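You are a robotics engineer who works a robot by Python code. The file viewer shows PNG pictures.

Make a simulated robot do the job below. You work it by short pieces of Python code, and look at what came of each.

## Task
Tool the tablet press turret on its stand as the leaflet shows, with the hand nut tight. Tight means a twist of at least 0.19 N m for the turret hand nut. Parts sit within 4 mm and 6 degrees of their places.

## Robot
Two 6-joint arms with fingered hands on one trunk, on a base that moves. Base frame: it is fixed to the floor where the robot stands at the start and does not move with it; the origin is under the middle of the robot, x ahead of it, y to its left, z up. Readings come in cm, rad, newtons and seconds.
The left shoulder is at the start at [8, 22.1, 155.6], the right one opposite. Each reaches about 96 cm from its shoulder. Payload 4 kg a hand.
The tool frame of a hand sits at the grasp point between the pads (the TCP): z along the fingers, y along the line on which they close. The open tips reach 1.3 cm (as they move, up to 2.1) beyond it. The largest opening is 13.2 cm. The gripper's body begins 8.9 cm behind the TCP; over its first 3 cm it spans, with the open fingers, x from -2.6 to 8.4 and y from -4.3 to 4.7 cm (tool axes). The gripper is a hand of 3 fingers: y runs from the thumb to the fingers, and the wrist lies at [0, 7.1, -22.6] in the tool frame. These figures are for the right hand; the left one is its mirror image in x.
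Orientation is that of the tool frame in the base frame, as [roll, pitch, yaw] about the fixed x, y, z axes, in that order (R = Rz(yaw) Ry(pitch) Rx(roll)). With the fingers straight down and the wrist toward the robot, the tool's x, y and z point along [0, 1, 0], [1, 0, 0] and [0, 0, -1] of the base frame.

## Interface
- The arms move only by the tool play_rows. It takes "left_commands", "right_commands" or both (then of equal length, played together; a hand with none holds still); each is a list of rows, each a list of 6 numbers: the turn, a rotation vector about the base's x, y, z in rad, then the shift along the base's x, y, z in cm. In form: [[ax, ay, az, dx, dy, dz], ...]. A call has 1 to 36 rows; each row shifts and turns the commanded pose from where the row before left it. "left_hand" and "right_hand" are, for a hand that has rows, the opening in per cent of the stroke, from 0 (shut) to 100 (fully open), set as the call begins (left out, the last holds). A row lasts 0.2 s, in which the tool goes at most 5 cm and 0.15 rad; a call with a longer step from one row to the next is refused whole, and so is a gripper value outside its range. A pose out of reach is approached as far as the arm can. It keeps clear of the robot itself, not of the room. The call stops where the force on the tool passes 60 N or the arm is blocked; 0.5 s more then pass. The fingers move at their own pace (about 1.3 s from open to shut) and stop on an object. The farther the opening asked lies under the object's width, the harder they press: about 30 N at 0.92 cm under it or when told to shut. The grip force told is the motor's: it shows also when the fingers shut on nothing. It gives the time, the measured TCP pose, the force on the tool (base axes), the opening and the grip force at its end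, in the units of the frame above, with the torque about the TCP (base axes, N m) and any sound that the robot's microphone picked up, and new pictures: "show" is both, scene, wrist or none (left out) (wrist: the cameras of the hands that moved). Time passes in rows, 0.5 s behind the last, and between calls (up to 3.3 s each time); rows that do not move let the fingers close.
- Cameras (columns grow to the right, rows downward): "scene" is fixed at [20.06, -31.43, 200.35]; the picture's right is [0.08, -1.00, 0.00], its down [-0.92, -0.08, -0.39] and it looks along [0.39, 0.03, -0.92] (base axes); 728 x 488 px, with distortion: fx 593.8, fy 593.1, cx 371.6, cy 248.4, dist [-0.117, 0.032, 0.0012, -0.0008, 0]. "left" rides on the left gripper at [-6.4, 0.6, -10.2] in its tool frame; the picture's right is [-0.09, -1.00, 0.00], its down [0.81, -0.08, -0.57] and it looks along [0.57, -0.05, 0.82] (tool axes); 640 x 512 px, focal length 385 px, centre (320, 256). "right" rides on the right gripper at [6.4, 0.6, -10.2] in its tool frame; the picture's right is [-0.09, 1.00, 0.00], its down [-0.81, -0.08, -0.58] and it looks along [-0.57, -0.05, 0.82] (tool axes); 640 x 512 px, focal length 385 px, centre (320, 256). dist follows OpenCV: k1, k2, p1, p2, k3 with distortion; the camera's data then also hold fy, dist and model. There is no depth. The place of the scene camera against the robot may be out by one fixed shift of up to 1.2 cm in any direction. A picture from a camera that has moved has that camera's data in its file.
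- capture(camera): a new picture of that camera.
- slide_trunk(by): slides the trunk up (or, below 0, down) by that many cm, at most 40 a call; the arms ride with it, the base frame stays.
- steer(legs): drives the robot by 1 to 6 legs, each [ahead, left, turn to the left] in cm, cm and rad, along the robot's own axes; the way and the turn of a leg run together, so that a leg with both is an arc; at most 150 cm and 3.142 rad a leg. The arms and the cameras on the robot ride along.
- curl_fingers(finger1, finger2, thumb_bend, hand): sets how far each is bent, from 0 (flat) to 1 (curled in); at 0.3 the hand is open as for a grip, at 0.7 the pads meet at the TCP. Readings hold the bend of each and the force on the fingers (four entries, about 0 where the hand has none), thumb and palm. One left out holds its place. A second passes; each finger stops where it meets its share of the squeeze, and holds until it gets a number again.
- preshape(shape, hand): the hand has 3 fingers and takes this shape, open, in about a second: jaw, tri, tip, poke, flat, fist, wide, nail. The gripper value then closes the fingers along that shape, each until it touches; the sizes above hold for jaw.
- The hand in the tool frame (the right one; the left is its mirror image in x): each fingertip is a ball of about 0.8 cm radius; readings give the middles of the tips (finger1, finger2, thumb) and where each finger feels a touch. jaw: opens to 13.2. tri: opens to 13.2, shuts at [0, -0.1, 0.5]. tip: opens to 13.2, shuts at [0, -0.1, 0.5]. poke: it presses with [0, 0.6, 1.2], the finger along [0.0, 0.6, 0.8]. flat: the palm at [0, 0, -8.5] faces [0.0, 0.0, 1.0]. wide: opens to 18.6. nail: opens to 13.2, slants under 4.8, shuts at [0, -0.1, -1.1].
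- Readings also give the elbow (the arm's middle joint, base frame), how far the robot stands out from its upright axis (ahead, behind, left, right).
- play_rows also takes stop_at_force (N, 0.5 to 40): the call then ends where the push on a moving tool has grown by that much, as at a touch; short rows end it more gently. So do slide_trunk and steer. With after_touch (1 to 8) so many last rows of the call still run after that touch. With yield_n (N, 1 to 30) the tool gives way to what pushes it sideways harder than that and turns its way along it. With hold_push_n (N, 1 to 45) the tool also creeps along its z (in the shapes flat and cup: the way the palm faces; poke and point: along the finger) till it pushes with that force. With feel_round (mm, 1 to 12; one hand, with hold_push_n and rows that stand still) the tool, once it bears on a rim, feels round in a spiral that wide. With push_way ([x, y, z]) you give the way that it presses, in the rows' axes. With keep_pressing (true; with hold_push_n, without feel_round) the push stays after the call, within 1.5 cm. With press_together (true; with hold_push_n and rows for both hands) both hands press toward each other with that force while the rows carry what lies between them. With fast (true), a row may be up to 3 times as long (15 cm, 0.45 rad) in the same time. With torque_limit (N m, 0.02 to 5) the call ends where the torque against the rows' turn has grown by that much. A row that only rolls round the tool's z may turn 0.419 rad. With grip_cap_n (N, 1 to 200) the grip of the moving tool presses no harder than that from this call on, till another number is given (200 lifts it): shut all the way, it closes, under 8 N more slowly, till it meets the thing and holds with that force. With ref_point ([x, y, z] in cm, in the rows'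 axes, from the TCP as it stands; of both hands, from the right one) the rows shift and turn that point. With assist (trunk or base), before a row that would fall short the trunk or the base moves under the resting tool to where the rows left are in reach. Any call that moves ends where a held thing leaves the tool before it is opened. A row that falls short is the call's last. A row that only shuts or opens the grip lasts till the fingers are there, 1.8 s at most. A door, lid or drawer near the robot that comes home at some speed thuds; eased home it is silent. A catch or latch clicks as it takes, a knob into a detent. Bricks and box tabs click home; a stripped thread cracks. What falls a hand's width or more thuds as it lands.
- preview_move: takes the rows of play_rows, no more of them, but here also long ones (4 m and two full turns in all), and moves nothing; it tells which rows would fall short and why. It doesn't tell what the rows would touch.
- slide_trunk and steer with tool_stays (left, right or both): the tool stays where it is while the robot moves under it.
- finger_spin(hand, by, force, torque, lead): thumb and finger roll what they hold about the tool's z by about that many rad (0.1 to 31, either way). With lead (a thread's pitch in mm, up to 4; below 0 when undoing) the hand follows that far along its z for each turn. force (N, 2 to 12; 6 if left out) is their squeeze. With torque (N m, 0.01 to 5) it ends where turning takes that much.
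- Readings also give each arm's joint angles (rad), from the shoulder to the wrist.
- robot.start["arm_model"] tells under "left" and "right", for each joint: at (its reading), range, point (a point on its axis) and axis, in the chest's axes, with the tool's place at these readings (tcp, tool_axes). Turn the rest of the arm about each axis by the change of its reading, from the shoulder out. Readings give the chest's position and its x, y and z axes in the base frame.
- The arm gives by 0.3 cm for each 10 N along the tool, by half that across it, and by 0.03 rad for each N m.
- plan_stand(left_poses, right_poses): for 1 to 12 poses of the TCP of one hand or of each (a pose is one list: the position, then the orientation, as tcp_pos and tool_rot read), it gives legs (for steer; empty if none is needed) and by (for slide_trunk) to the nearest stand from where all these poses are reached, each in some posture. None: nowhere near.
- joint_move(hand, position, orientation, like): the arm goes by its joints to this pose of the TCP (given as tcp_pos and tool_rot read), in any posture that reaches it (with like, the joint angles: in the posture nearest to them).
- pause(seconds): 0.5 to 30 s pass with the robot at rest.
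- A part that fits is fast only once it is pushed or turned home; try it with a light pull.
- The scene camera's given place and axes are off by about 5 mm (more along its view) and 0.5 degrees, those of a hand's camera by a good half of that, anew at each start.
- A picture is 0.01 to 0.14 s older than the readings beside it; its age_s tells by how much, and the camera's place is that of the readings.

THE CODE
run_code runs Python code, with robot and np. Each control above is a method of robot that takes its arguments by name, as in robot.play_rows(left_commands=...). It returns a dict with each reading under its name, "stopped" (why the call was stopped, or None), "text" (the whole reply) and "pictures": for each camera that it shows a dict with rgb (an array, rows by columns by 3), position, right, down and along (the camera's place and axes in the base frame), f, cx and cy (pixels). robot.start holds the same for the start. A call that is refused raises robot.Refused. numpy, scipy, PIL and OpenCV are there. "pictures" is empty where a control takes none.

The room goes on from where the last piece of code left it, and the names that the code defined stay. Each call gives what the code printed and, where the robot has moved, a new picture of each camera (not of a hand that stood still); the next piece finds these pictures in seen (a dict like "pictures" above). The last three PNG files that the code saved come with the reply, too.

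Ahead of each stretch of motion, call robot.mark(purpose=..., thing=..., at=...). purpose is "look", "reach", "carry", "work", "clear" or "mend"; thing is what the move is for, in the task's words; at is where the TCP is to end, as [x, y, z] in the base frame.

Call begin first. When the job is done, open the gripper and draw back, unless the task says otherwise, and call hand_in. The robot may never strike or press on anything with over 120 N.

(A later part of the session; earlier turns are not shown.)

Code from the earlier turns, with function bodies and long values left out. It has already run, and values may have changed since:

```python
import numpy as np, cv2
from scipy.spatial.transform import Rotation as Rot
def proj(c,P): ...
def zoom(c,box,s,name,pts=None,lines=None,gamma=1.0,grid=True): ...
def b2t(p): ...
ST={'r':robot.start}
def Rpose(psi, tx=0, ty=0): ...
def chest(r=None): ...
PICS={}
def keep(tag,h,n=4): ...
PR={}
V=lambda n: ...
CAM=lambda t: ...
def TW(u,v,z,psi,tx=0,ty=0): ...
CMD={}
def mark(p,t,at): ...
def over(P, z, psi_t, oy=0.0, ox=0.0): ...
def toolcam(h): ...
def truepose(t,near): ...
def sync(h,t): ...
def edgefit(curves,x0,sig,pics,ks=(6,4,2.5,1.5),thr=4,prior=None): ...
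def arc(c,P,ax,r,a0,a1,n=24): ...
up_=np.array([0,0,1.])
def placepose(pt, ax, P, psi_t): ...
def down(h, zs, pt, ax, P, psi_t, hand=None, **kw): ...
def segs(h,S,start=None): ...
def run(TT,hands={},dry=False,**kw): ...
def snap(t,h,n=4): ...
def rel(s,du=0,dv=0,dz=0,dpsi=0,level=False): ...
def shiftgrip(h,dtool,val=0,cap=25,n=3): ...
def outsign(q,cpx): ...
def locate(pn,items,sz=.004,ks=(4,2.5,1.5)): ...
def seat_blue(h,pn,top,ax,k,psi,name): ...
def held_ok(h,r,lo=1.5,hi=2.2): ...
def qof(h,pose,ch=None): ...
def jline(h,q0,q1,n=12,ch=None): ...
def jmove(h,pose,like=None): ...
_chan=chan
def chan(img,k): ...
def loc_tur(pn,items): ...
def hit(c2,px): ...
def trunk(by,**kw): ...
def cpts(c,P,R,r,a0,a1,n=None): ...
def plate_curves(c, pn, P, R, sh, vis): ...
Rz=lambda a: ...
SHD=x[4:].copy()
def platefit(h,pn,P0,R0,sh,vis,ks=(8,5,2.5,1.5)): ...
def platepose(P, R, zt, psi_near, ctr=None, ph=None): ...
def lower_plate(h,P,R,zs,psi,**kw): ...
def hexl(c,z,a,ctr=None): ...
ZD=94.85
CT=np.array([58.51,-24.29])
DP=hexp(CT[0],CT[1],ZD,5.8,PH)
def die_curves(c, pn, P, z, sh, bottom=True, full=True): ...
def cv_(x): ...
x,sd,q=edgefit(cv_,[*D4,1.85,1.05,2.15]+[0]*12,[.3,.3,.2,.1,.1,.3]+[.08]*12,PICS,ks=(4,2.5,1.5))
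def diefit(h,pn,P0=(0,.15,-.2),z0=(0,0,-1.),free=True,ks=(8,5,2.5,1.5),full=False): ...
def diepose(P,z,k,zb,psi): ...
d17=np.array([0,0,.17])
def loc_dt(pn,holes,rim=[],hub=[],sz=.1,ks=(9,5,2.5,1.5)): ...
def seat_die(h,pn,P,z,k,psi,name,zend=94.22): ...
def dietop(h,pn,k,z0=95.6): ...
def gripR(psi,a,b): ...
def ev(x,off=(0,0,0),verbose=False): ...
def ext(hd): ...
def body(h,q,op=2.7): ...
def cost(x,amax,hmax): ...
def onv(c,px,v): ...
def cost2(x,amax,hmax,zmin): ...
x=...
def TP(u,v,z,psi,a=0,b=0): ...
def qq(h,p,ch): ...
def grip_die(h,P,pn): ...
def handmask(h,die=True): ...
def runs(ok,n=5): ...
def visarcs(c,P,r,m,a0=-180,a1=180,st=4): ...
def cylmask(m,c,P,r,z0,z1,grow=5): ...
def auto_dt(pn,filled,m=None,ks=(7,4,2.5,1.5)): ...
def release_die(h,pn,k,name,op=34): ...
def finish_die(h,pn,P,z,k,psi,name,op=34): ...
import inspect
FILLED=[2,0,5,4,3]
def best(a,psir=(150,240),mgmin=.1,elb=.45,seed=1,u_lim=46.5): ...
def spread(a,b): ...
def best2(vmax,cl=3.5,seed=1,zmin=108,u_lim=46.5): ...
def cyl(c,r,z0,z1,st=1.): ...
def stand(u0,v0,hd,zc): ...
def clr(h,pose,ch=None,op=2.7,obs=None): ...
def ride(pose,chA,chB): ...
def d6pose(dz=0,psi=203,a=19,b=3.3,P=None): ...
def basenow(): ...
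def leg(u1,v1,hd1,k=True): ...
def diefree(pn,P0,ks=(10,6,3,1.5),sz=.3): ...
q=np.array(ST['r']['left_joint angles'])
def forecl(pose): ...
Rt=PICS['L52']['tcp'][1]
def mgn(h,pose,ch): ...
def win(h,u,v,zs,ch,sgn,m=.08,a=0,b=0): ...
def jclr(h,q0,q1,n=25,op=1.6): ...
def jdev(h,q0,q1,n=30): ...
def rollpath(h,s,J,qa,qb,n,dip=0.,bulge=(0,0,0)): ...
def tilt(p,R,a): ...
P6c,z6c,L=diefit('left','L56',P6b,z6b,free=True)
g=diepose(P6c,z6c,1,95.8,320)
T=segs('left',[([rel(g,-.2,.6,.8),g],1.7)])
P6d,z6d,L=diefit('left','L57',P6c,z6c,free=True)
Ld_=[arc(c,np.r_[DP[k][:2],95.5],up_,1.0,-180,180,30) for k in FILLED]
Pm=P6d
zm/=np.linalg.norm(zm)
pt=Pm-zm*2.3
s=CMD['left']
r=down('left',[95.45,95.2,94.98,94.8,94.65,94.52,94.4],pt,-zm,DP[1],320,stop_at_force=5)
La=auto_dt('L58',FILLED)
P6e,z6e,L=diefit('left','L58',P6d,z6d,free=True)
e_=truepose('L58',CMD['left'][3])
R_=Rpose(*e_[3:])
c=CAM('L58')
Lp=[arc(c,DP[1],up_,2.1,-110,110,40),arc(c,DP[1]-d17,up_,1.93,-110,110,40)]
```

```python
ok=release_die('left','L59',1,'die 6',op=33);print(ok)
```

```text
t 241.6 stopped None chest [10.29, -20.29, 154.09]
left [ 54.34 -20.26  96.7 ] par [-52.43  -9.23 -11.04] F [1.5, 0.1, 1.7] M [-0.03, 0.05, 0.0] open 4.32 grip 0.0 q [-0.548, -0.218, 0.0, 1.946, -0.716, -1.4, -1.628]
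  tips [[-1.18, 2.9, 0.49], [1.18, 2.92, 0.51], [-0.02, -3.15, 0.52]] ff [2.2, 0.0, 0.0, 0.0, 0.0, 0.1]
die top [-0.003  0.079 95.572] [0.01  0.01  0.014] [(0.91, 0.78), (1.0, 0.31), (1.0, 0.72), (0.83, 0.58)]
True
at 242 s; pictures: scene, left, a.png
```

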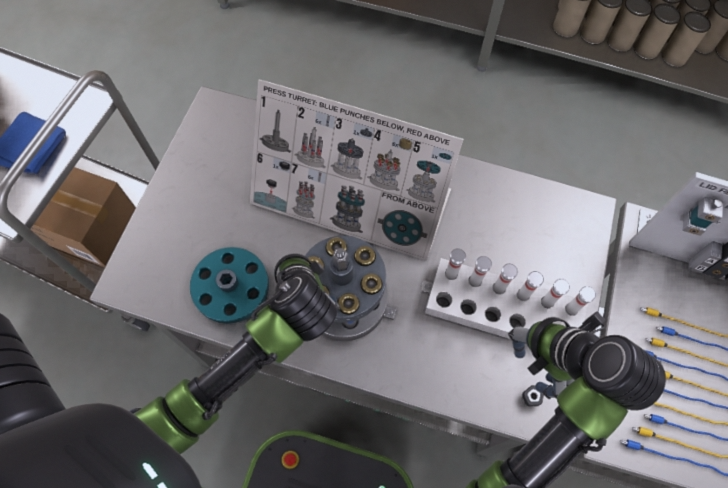

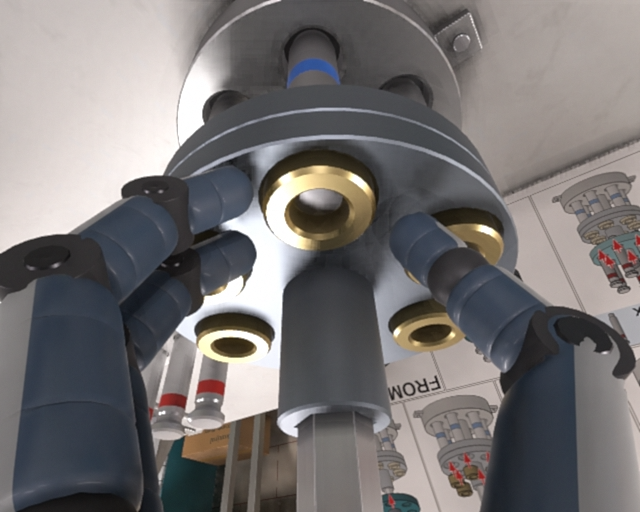

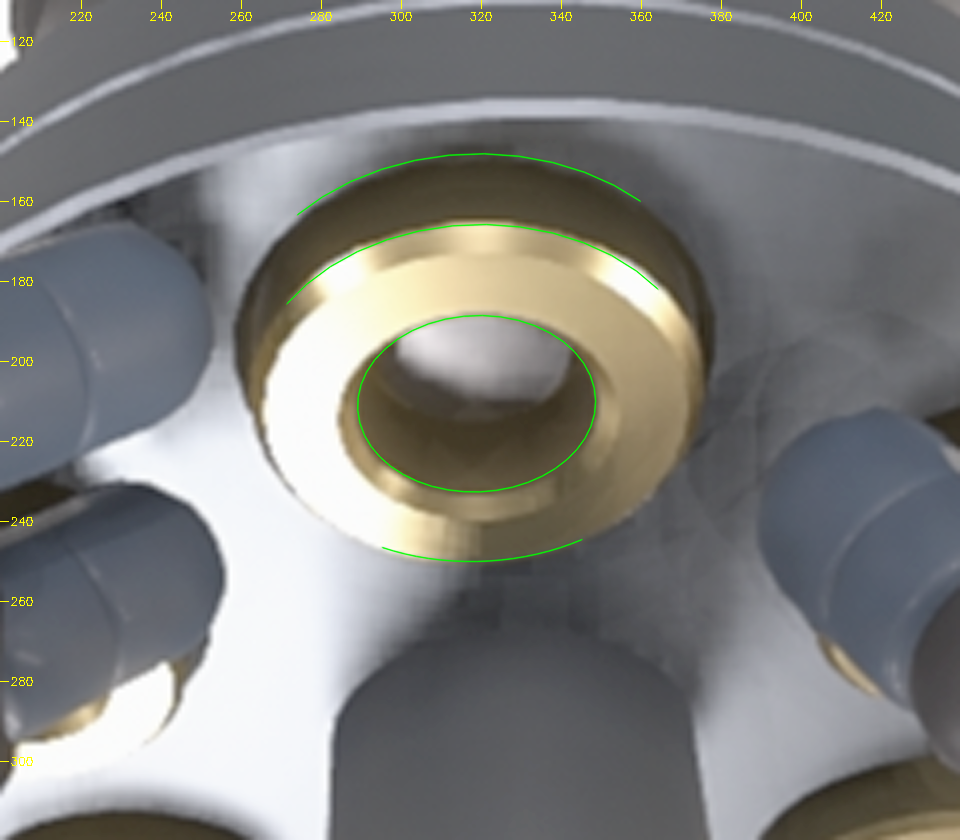

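```python
FILLED=[0,1,2,3,4,5]
print(SHD,V('teal'),V('tur'),[k for k in PR if not k.startswith('p_')])
print([np.degrees(np.arctan2(*(DP[k][:2]-CT)[::-1])) for k in range(6)])
```

```text
[1.927 2.103 8.294 2.088 5.721 1.212] [59.268  0.462 82.178  0.218] [ 58.495 -24.266  83.607   5.797   1.35 ] ['tur', 'shz', 'teal', 'ghz', 'rack', 'btz', 'rtz', 'boff', 'roff', 'dies', 'diez', 'nut', 'c_left', 'c_right', 'c_scene', 'dt', 'dhz']
[np.float64(77.17498809773723), np.float64(137.1749880977372), np.float64(-162.82501190226282), np.float64(-102.82501190226277), np.float64(-42.82501190226277), np.float64(17.17498809773722)]
at 242 s; pictures: none, as the robot has not moved
```

```python
ch=chest();Ct=np.r_[V('teal')[:2],84.68]
for psi in (300,305,310,335): print(psi,round(mgn('left',over(Ct,83.65,psi,.1),ch)[0],2),[round(mgn('left',TW(62.4,-10.7,z,psi+4.85-(60 if psi>330 else 0)),ch)[0],2) for z in (111.5,104)])
PS=303
s=CMD['left'];g=over(Ct,87.6,PS,.1)
T=segs('left',[([rel(s,-.3,.2,1.6)],1.4),([TP(55.8,-3.5,100.2,317,11,2),TP(56.5,7,96.5,310,4,0),rel(g,0,-.5,2.2),g],4.0)])
for t in T: c_=clr('left',t,op=2.2);print(b2t(t[:3]).round(1),c_[1],c_[3]['tur'],c_[3]['teal'])
run({'left':T},dry=True)
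```

```text
300 0.39 [np.float64(0.23), np.float64(0.4)]
305 0.53 [np.float64(0.18), np.float64(0.35)]
310 0.65 [np.float64(0.14), np.float64(0.3)]
335 0.91 [np.float64(0.36), np.float64(0.45)]
[57.4 -7.8 96.5] 0.61 (0.1, 'tip') (17.1, 'tip')
[57.4 -7.7 97. ] 0.6 (0.5, 'tip') (17.4, 'tip')
[57.2 -7.6 97.8] 0.59 (1.3, 'tip') (18.0, 'tip')
[57.1 -7.6 98.1] 0.58 (1.7, 'tip') (18.2, 'tip')
[56.6 -6.3 99.2] 0.53 (3.1, 'tip') (18.5, 'tip')
[ 55.7  -3.  100.2] 0.46 (4.4, 'tip') (18.0, 'tip')
[55.6  0.5 99.4] 0.46 (5.1, 'tip') (16.0, 'tip')
[56.   3.9 98.1] 0.5 (5.9, 'tip') (13.3, 'tip')
[56.5  7.  96.5] 0.56 (7.6, 'tip') (10.8, 'tip')
[57.1  9.8 94.3] 0.55 (9.5, 'fing') (8.2, 'tip')
[57.6 12.2 91.6] 0.44 (11.3, 'fing') (5.6, 'tip')
[57.8 13.4 89. ] 0.41 (12.1, 'fing') (3.0, 'tip')
[57.8 13.6 87.6] 0.41 (12.4, 'fing') (1.7, 'tip')
left 12 rows; margin 0.41 joint 6 row 11/12, max dq 0.16, min elbow 1.69
PREVIEW every row is in reach
at 242 s; pictures: scene
```

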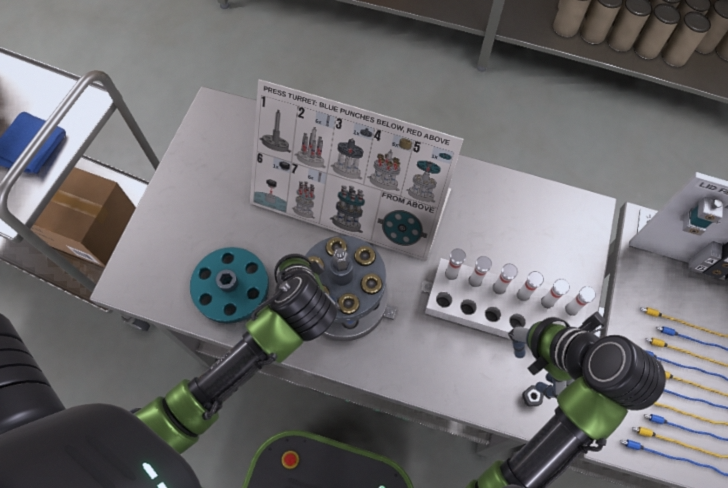

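```python
PS=300;g=over(Ct,87.6,PS,.1)
T=segs('left',[([rel(s,-.3,.2,1.6)],1.4),([TP(55.8,-3.5,100.2,316,11,2),TP(56.5,7,96.5,308,4,0),rel(g,0,-.5,2.2),g],4.0)])
mark('reach','teal guide plate',over(Ct,83.65,PS,.1))
r=run({'left':T})
snap('L60','left');c=CAM('L60');keep('S60','scene',4)
Pw=np.r_[V('teal')[:3]];Rw=Rz(V('teal')[3])
SHT=np.array([1.28,1.43,8.29,2.05,2.5,1.212])
vis=dict(holes=[(k,-180,180) for k in range(6)],rim=[(-170,170)])
L=[k[1] for k in plate_curves(c,'L60',Pw,Rw,SHT,vis)]
zoom(PICS['L60'],(100,0,540,360),2.5,'a.png',gamma=.7,lines=L)
```

```text
left 12 rows; margin 0.33 joint 6 row 11/12, max dq 0.17, min elbow 1.69
t 244.8 stopped None chest [10.31, -20.26, 154.09]
left [59.4   0.46 87.75] par [-72.59  -0.14  -0.32] F [-0.3, 0.1, 0.3] M [0.0, 0.01, 0.0] open 4.31 grip 0.0 q [0.171, -0.209, 0.0, 1.709, -0.293, -0.846, -2.672]
   left cmd [ 59.36   0.49  87.6  287.2    0.     0.  ] est-cmd [-0.08 -0.01  0.19  0.12 -0.18 -0.3 ]
at 245 s; pictures: scene, left, a.png
```

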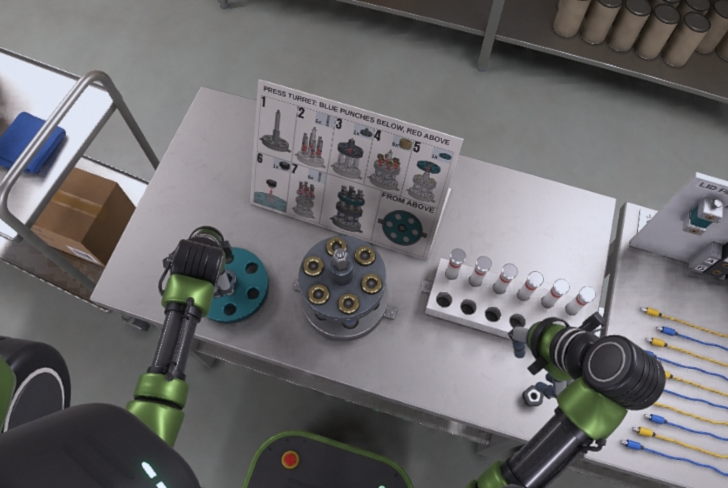

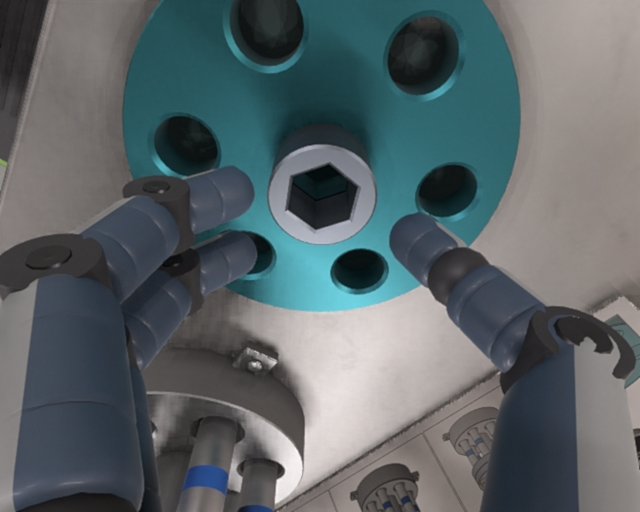

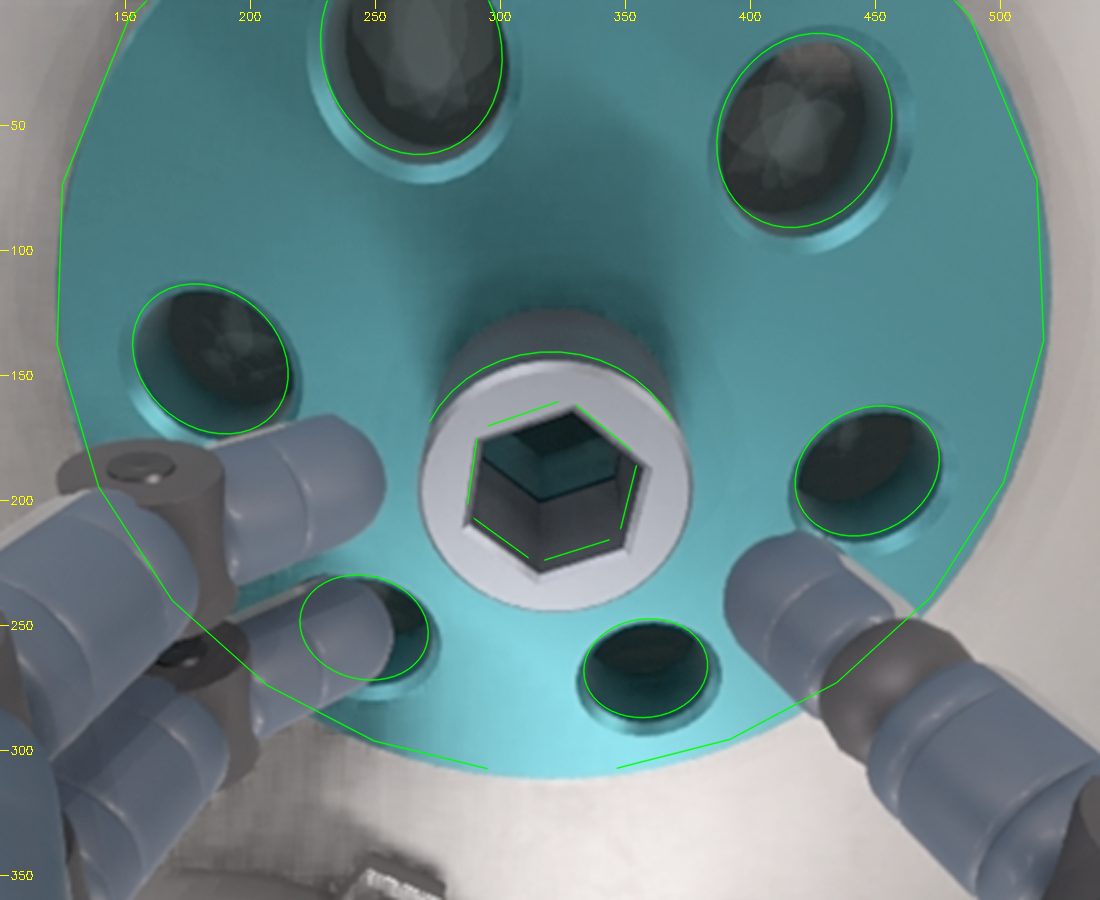

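```python
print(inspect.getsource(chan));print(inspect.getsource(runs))
def visarcs2(c,P,ax,r,m,a0=-180,a1=180,st=4):
    A=np.arange(a0,a1+.1,st);q=arc(c,np.array(P),ax,r,a0,A[-1],len(A))
    ok=[(6<x<633 and 6<y<505 and not m[int(y),int(x)]) for x,y in q]
    return [(A[i],A[j]) for i,j in runs(ok)]
def fingermask(h,grow=6):
    # the fingers as they are now, from the tips' readings
    m=handmask(h,die=False);cT=toolcam(h)
    for t_ in ST['r'][h+'_fingertips']:
        t_=np.array(t_);sg=np.sign(t_[1])
        for w,rr in ((t_,.85),(t_+[0,sg*.55,-.9],.9),(t_+[0,sg*1.2,-1.9],1.15),(t_+[0,sg*1.7,-3.3],1.2)):
            q=proj(cT,w[None])[0];cv2.circle(m,(int(q[0]),int(q[1])),int(385*rr/((w-cT['position'])@cT['along']))+grow,1,-1)
    return m
def tealvis(c,P,R,sh,m):
    z=R[:,2];q=np.r_[arc(c,P,z,sh[3],-180,180,30),arc(c,P+z*sh[4],z,sh[3],-180,180,30)];t=np.zeros_like(m);cv2.fillConvexPoly(t,cv2.convexHull(q.astype(np.int32)),1);m1=m|cv2.dilate(t,np.ones((9,9),np.uint8))
    holes=[(k,a,b) for k in range(6) for a,b in visarcs2(c,P+5.8*(np.cos(k*np.pi/3)*R[:,0]+np.sin(k*np.pi/3)*R[:,1])-z*.17,z,sh[0],m1)]
    rim=[(a_,min(b,a_+40)) for a,b in visarcs2(c,P-z*.1,z,sh[2],m1,st=2) for a_ in np.arange(a,b-8,40) if abs(a_)>45]
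    return dict(holes=holes,rim=rim,rimch='teal')
_chan=chan if '_chan' not in globals() else _chan
def chan(img,cn):
    if cn=='teal': img=img.astype(float);return (img[...,1]+img[...,2])/2-img[...,0]
    return _chan(img,cn)
cT=toolcam('left');p_,R_=PICS['L60']['tcp'];P0=R_.T@(Pw-p_);R0=R_.T@Rw
SHT=np.array([1.3,1.47,8.29,2.07,2.55,1.212]);vis=tealvis(cT,P0,R0,SHT,fingermask('left'));print(vis)
def cv(x):
    sh=SHT+[x[6],x[6],0,x[7],x[8],x[9]];P=P0+x[:3];R=Rot.from_rotvec(x[3:6]).as_matrix()@R0
    return plate_curves(cT,'L60',P,R,sh,vis)+[('L60',arc(cT,P+R[:,2]*(sh[4]-.1),R[:,2],sh[3],110,250,18),'teal',0)]
x,sd,q=edgefit(cv,np.zeros(10),[.3,.3,.3,.01,.01,.03,.1,.1,.2,.05],PICS,ks=(8,5,2.5,1.5));print(x,sd,q)
Pt=P0+x[:3];Rt=Rot.from_rotvec(x[3:6]).as_matrix()@R0;SHT=SHT+[x[6],x[6],0,x[7],x[8],x[9]];print(SHT,'world',p_+R_@Pt,np.degrees(np.arctan2(*(R_@Rt)[1::-1,0])),(R_@Rt)[:,2])
x[6:]=0;zoom(PICS['L60'],(100,0,540,360),2.5,'a.png',gamma=.7,lines=[k[1] for k in cv(x)])
```

```text
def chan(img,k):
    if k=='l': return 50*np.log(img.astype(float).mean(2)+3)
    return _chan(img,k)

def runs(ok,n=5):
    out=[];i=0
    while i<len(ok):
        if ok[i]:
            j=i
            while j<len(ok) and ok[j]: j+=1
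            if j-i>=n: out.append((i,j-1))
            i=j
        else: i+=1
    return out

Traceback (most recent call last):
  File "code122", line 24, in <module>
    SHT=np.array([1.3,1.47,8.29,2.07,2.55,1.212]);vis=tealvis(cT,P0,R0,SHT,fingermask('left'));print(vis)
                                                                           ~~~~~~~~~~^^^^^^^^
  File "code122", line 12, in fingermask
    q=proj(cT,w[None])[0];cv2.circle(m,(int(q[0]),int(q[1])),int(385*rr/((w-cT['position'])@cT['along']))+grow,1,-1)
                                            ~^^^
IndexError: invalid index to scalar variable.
at 245 s; pictures: none, as the robot has not moved
```

```python
def chan(img,cn):
    if cn=='l': return 50*np.log(img.astype(float).mean(2)+3)
    if cn=='teal': img=img.astype(float);return (img[...,1]+img[...,2])/2-img[...,0]
    return _chan(img,cn)
def fingermask(h,grow=6,tips=None):
    m=handmask(h,die=False);cT=toolcam(h)
    for t_ in (ST['r'][h+'_fingertips'] if tips is None else tips):
        t_=np.array(t_);sg=np.sign(t_[1])
        for w,rr in ((t_,.85),(t_+[0,sg*.55,-.9],.9),(t_+[0,sg*1.2,-1.9],1.15),(t_+[0,sg*1.7,-3.3],1.2)):
            q=np.ravel(proj(cT,w));cv2.circle(m,(int(q[0]),int(q[1])),int(385*rr/((w-cT['position'])@cT['along']))+grow,1,-1)
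    return m
SHT=np.array([1.3,1.47,8.29,2.07,2.55,1.212]);vis=tealvis(cT,P0,R0,SHT,fingermask('left'));print(vis)
def cv(x):
    sh=SHT+[x[6],x[6],0,x[7],x[8],x[9]];P=P0+x[:3];R=Rot.from_rotvec(x[3:6]).as_matrix()@R0
    return plate_curves(cT,'L60',P,R,sh,vis)+[('L60',arc(cT,P+R[:,2]*(sh[4]-.1),R[:,2],sh[3],110,250,18),'teal',0)]
x,sd,q=edgefit(cv,np.zeros(10),[.3,.3,.3,.01,.01,.03,.1,.1,.2,.05],PICS,ks=(8,5,2.5,1.5));print(x,sd,q)
Lx=[k[1] for k in cv(x)]
Pt=P0+x[:3];Rt=Rot.from_rotvec(x[3:6]).as_matrix()@R0;SHT=SHT+[x[6],x[6],0,x[7],x[8],x[9]];print(SHT,'world',p_+R_@Pt,np.degrees(np.arctan2(*(R_@Rt)[1::-1,0])),(R_@Rt)[:,2])
zoom(PICS['L60'],(100,0,540,360),2.5,'a.png',gamma=.7,lines=Lx)
```

```text
{'holes': [(0, np.float64(-180.0), np.float64(96.0)), (0, np.float64(136.0), np.float64(180.0)), (1, np.float64(-180.0), np.float64(180.0)), (2, np.float64(-180.0), np.float64(-12.0)), (2, np.float64(132.0), np.float64(180.0)), (3, np.float64(-76.0), np.float64(180.0)), (5, np.float64(-180.0), np.float64(-132.0)), (5, np.float64(-32.0), np.float64(180.0))], 'rim': [(np.float64(-180.0), np.float64(-152.0)), (np.float64(-112.0), np.float64(-72.0)), (np.float64(-72.0), np.float64(-46.0)), (np.float64(46.0), np.float64(86.0)), (np.float64(156.0), np.float64(180.0))], 'rimch': 'teal'}
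[ 0.107 -0.073 -0.061 -0.002  0.     0.001 -0.007  0.026  0.071 -0.007] [0.004 0.003 0.006 0.001 0.001 0.001 0.002 0.005 0.014 0.004] [(1.0, 0.23), (1.0, 0.25), (0.93, 0.22), (1.0, 0.22), (1.0, 0.02), (1.0, 0.04), (1.0, 0.25), (0.92, 0.25), (1.0, 0.25), (1.0, 0.0), (1.0, 0.01), (1.0, 0.01), (1.0, 0.25), (1.0, 0.01), (1.0, 0.0), (1.0, 0.25), (1.0, 0.25), (1.0, 0.25), (1.0, 0.0), (1.0, 0.0), (1.0, 0.0)]
[1.293 1.463 8.29  2.096 2.621 1.205] world [59.368  0.382 82.24 ] 12.431729169027857 [0.002 0.001 1.   ]
at 245 s; pictures: a.png
```

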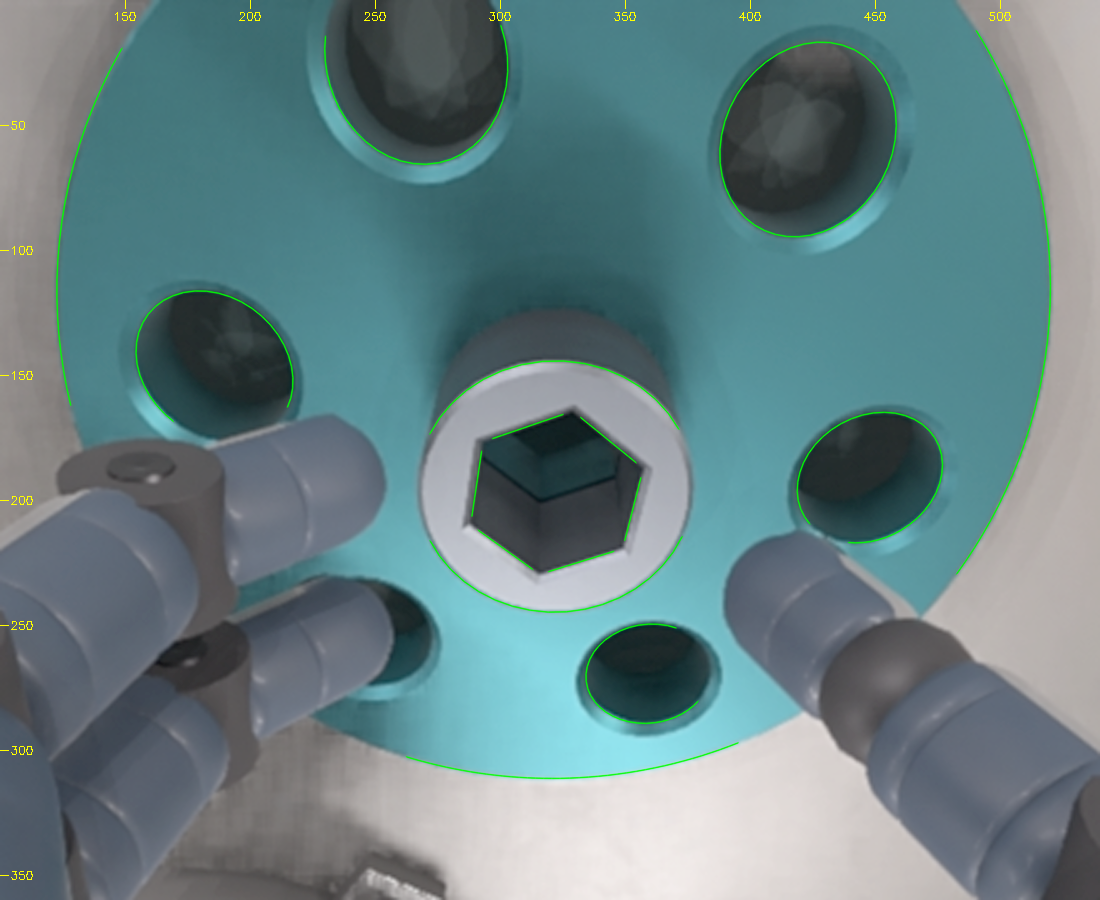

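```python
def chan(img,cn):
    if cn=='l': return 50*np.log(img.astype(float).mean(2)+3)
    return _chan(img,cn)
sync('left','L60');Pw=p_+R_@Pt
g=over(Pw,Pw[2]+1.5,PS,.08)
T=segs('left',[([g],1.3)])
r=run({'left':T},{'left':46})
snap('L61','left');p_,R_=PICS['L61']['tcp'];P0=R_.T@(Pw-p_);R0=R_.T@Rz(np.radians(12.43))
vis=tealvis(cT,P0,R0,SHT,fingermask('left'))
Pt,Rt,L=platefit('left','L61',P0,R0,SHT,vis)
zoom(PICS['L61'],(60,20,580,400),2,'a.png',gamma=.7,lines=L)
```

```text
sync [-0.08 -0.01  0.19  0.12 -0.18 -0.3 ]
left 5 rows; margin 0.34 joint 6 row 1/5, max dq 0.04, min elbow 1.55
t 246.1 stopped None chest [10.31, -20.26, 154.09]
left [59.63  0.47 83.71] par [-72.59  -0.06  -0.18] F [0.4, 0.1, 0.5] M [0.0, -0.02, -0.03] open 6.02 grip 0.0 q [0.168, -0.18, 0.0, 1.562, -0.332, -0.74, -2.618]
   left cmd [ 59.44   0.41  83.74 287.2    0.     0.  ] est-cmd [ 0.09 -0.03  0.05  0.1  -0.02 -0.08]
plate in tool [-0.056  0.073  1.597] axis [ 0.001 -0.004 -1.   ] d [-0.    -0.088  0.049 -0.003 -0.001  0.001] sd [0.002 0.002 0.004 0.001 0.001 0.001] [(1.0, 0.03), (0.82, 0.25), (0.95, 0.27), (1.0, 0.26), (1.0, 0.24), (0.93, 0.35), (1.0, 0.37), (0.87, 0.49), (1.0, 0.27), (1.0, 0.0), (1.0, 0.0), (1.0, 0.01), (1.0, 0.27), (1.0, 0.23), (1.0, 0.01), (1.0, 0.52), (1.0, 0.26), (1.0, 0.12), (1.0, 0.01), (1.0, 0.0)]
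at 246 s; pictures: scene, left, a.png
```

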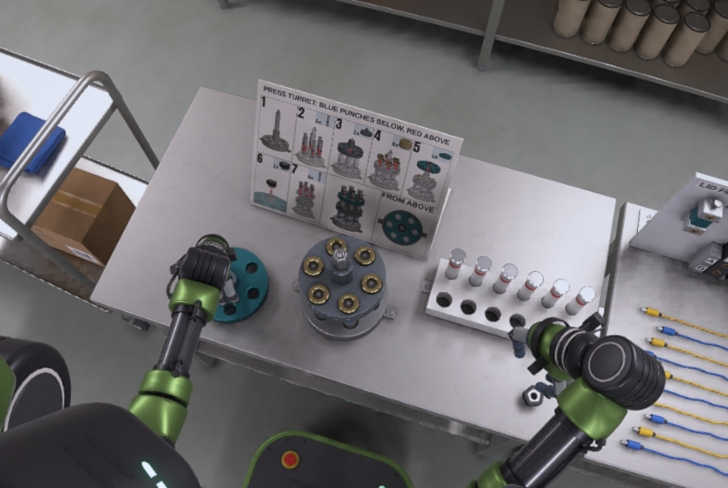

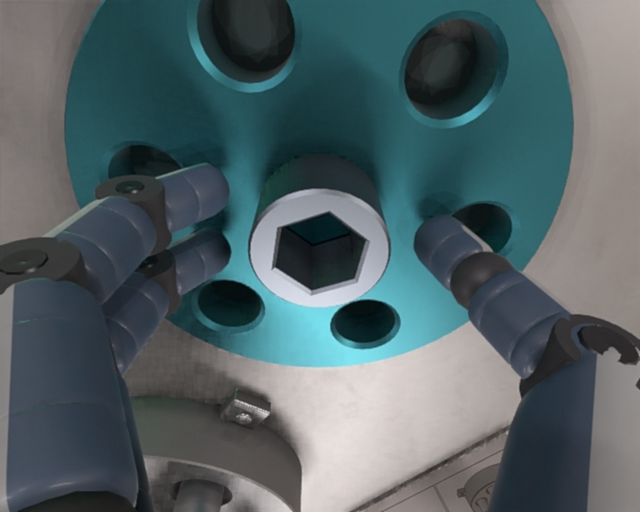

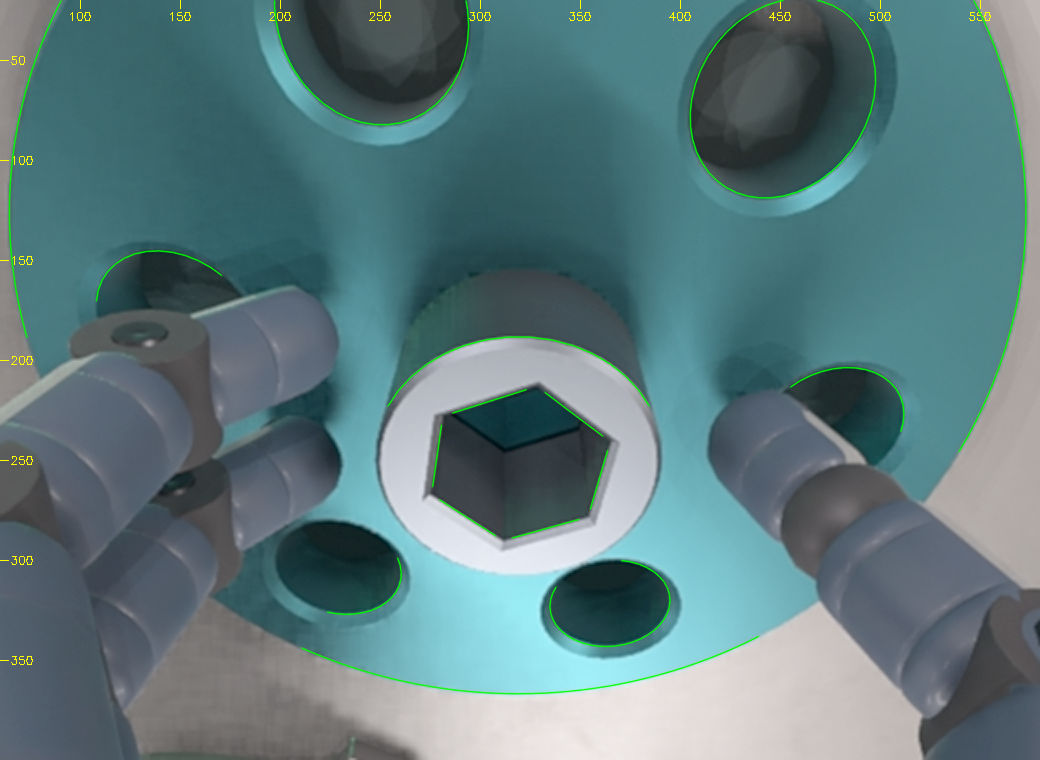

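```python
r=shiftgrip('left',[Pt[0],0,0],0,200,3);Pt[0]=0
snap('L62','left');vis=tealvis(cT,Pt,Rt,SHT,fingermask('left'));Pt,Rt,L=platefit('left','L62',Pt,Rt,SHT,vis)
assert held_ok('left',r,2.9,4.2)
g=platepose(Pt,Rt,109.8,305);print(g,b2t(g[:3]));s=CMD['left']
T=segs('left',[([rel(s,0,0,2.)],1.5),([rel(s,.3,-.9,14,1),TW(59,7,108.2,302),TW(60.6,-1.5,111.8,304),g],4.0)])
for t in T: print(b2t(t[:3]).round(1),end=' ')
mark('carry','teal guide plate',g)
r=run({'left':T})
print(r['left_finger forces'])
snap('L63','left');keep('S63','scene',4);Pt2,Rt2,L=platefit('left','L63',Pt,Rt,SHT,vis)
zoom(PICS['L63'],(0,0,640,512),2,'a.png',gamma=.7,lines=L)
```

```text
t 247.9 stopped None chest [10.55, -20.06, 154.13]
left [59.43  0.53 83.76] par [-72.59  -0.21   0.09] F [1.7, 0.5, -0.2] M [-0.04, 0.07, 0.02] open 3.58 grip 29.9 q [0.169, -0.178, 0.0, 1.559, -0.33, -0.74, -2.62]
  tips [[-1.23, 2.51, 0.47], [1.26, 2.49, 0.53], [-0.01, -2.49, 0.28]] ff [14.0, 14.6, 0.0, 0.0, 29.8, 0.0]
plate in tool [0.01  0.108 1.445] axis [ 0.001 -0.002 -1.   ] d [ 0.01   0.035 -0.152  0.003  0.     0.001] sd [0.003 0.002 0.005 0.001 0.001 0.001] [(1.0, 0.23), (0.93, 0.25), (0.95, 0.48), (1.0, 0.24), (1.0, 0.01), (1.0, 0.48), (1.0, 0.47), (0.87, 0.48), (1.0, 0.28), (1.0, 0.02), (1.0, 0.03), (1.0, 0.28), (1.0, 0.23), (1.0, 0.01), (1.0, 0.52), (1.0, 0.26), (1.0, 0.25), (1.0, 0.0), (1.0, 0.01)]
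[ 58.588 -24.215 111.245 292.372  -0.036  -0.111] [ 62.497 -10.633 111.245]
[57.8 13.6 83.7] [57.8 13.6 84.3] [57.8 13.6 85.3] [57.8 13.6 85.7] [57.9 13.6 87.6] [58.  13.4 91.3] [58.1 13.1 94.9] [58.2 12.6 98.6] [ 58.4  11.4 102. ] [ 58.6   9.6 105.2] [ 59.    7.2 108. ] [ 59.5   4.2 110.1] [ 60.1   0.9 111.5] [ 60.8  -2.7 111.8] [ 61.6  -6.3 111.7] [ 62.2  -9.2 111.5] [ 62.5 -10.6 111.2] left 16 rows; margin 0.23 joint 5 row 16/16, max dq 0.12, min elbow 1.56
t 251.6 stopped None chest [10.38, -20.17, 154.06]
left [ 58.68 -24.25 111.04] par [-67.67   0.36  -0.13] F [0.6, -0.4, -10.7] M [-0.03, -0.05, 0.03] open 3.17 grip 29.8 q [-0.525, 0.145, 0.0, 2.03, -0.641, -1.777, -2.279]
   left cmd [ 58.59 -24.22 111.25 292.37  -0.04  -0.11] est-cmd [-0.02 -0.04 -0.08 -0.22  0.38  0.09]
[14.2, 14.1, 0.0, 0.0, 24.8, 0.1]
plate in tool [-0.016  0.121  1.642] axis [ 0.01   0.026 -1.   ] d [-0.025  0.013  0.197  0.027 -0.008  0.012] sd [0.004 0.003 0.005 0.001 0.001 0.001] [(0.62, 0.05), (0.53, 0.26), (0.68, 0.52), (0.88, 0.24), (0.57, 0.16), (0.93, 0.34), (0.95, 0.47), (0.73, 0.51), (1.0, 0.24), (1.0, 0.22), (0.95, 0.29), (1.0, 0.24), (1.0, 0.2), (1.0, 0.32), (1.0, 0.52), (0.75, 0.7), (1.0, 0.17), (1.0, 0.02), (1.0, 0.04)]
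at 252 s; pictures: scene, left, a.png
```

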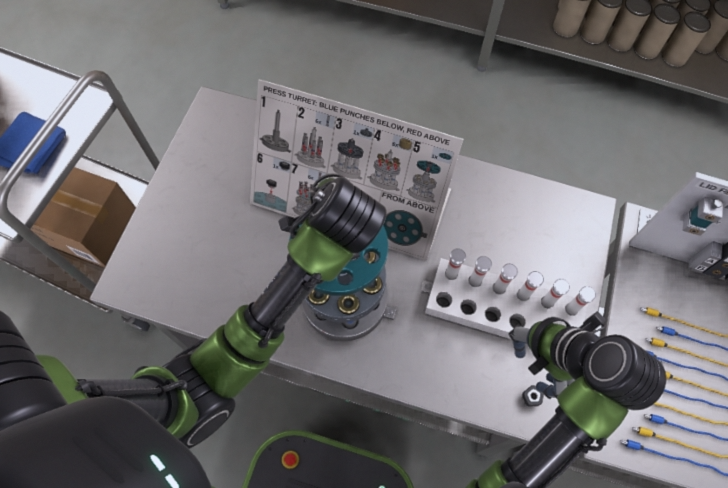

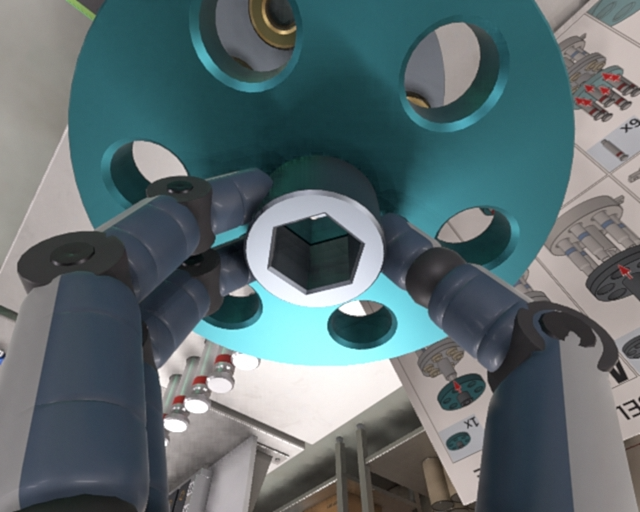

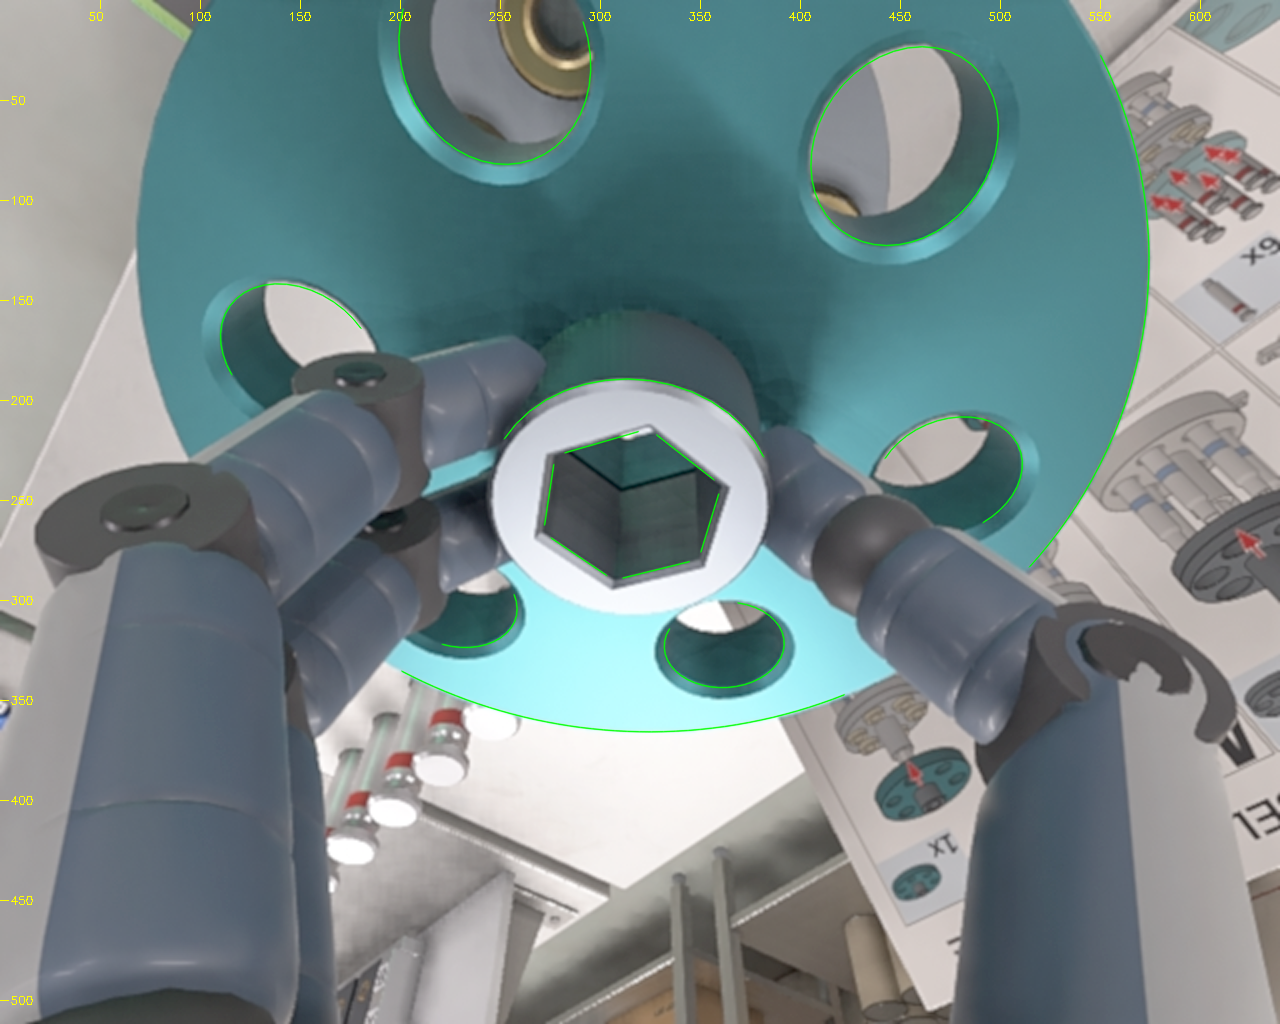

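```python
c=CAM('L63')
def cvd(x):
    cc=dict(c);cc['position']=c['position']+x;P=np.r_[DP[1][:2],95.6];o=[]
    for rr,dz,cn in((1.0,.15,'l'),(1.89,.2,'gold')):
        A=np.arange(-180,181,4.);q=arc(cc if False else c,P-[0,0,dz],up_,rr,-180,180,len(A));ok=[(250<a<290 and 3<b<50 and (a-250)**2/42**2+(b-15)**2/55**2<1) for a,b in q]
        for i,j in runs(ok): o.append(('L63',arc(cc,P-[0,0,dz],up_,rr,A[i],A[j],12),cn,0))
    A=np.arange(-180,181,1.);q=arc(c,np.r_[CT,ZD-.1],up_,8.3,-180,180,len(A));ok=[(425<a<455 and 38<b<100) for a,b in q]
    for i,j in runs(ok): o.append(('L63',arc(cc,np.r_[CT,ZD-.1],up_,8.3,A[i],A[j],12),'y',0))
    return o
L0_=[k[1] for k in cvd(np.zeros(3))]
x,sd,q=edgefit(cvd,np.zeros(3),[.2,.2,.05],PICS,ks=(5,3,1.5));print(x,sd,q)
zoom(PICS['L63'],(200,0,480,130),4,'a.png',gamma=.7,lines=L0_)
print(CT,V('tur'))
```

```text
[ 0.115  0.035 -0.068] [0.011 0.01  0.037] [(1.0, 0.32), (1.0, 0.23), (1.0, 0.46), (0.92, 0.28), (1.0, 0.02)]
[ 58.51 -24.29] [ 58.495 -24.266  83.607   5.797   1.35 ]
at 252 s; pictures: a.png
```

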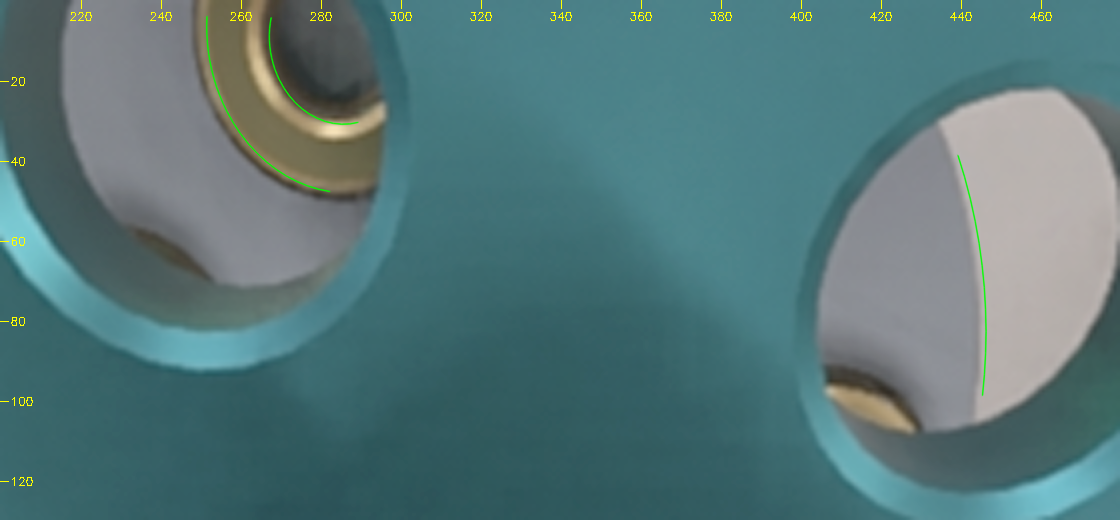

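```python
V('p_L63')[:3]+=[.06,.02,0];sync('left','L63')
mark('carry','teal guide plate',platepose(Pt2,Rt2,102.6,305))
r=lower_plate('left',Pt2,Rt2,[109.1,108.6,108.1,107.7,107.35,107.05,106.75,106.45,106.1,105.65,105.15,104.65,104.15,103.7,103.3,103.0,102.75,102.5,102.25,102.0],305,stop_at_force=8)
print(r['left_finger forces'])
snap('L64','left');Pt3,Rt3,L=platefit('left','L64',Pt2,Rt2,SHT,dict(vis,hex=[]))
p_,R_=PICS['L64']['tcp'];print('plate top',p_+R_@Pt3,(R_@Rt3)[:,2],np.degrees(np.arctan2(*(R_@Rt3)[1::-1,0])))
zoom(PICS['L64'],(0,0,640,512),2,'a.png',gamma=.7,lines=L)
```

```text
sync [ 0.04 -0.02 -0.08 -0.22  0.38  0.09]
20 margin 0.23 joint 5 row 1/20, max dq 0.03, min elbow 1.87
t 256.1 stopped stopped in row 20 (left hand): the force on the tool changed by as much as was asked; the commanded pose now lies on the row's line, as far along as the tool got chest [10.37, -20.13, 154.05]
left [ 58.68 -24.34 104.41] par [-66.76  -1.25   1.31] F [-0.2, 0.7, -8.0] M [0.0, -0.08, 0.01] open 3.17 grip 30.2 q [-0.508, 0.082, 0.0, 1.904, -0.593, -1.635, -2.155]
  est-cmd [-0.09 -0.13  0.86  0.22 -0.15  0.2 ] plate top at [ 58.401 -24.405 102.865]
   ["stopped in row 20 (left hand): the force on the tool changed by as much as was asked; the commanded pose now lies on the row's line, as far along as the tool got"]
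[14.7, 14.5, 0.0, 0.0, 26.4, 0.1]
plate in tool [0.001 0.021 1.683] axis [ 0.009  0.016 -1.   ] d [ 0.017 -0.1    0.041 -0.01   0.001  0.004] sd [0.003 0.003 0.006 0.001 0.001 0.001] [(0.58, 0.25), (0.89, 0.27), (0.95, 0.25), (1.0, 0.04), (0.57, 0.23), (0.93, 0.49), (1.0, 0.5), (0.8, 0.5), (1.0, 0.25), (1.0, 0.0), (1.0, 0.01), (1.0, 0.38), (1.0, 0.0)]
plate top [ 58.498 -24.382 102.821] [0.012 0.007 1.   ] 17.344357726663194
at 256 s; pictures: scene, left, a.png
```

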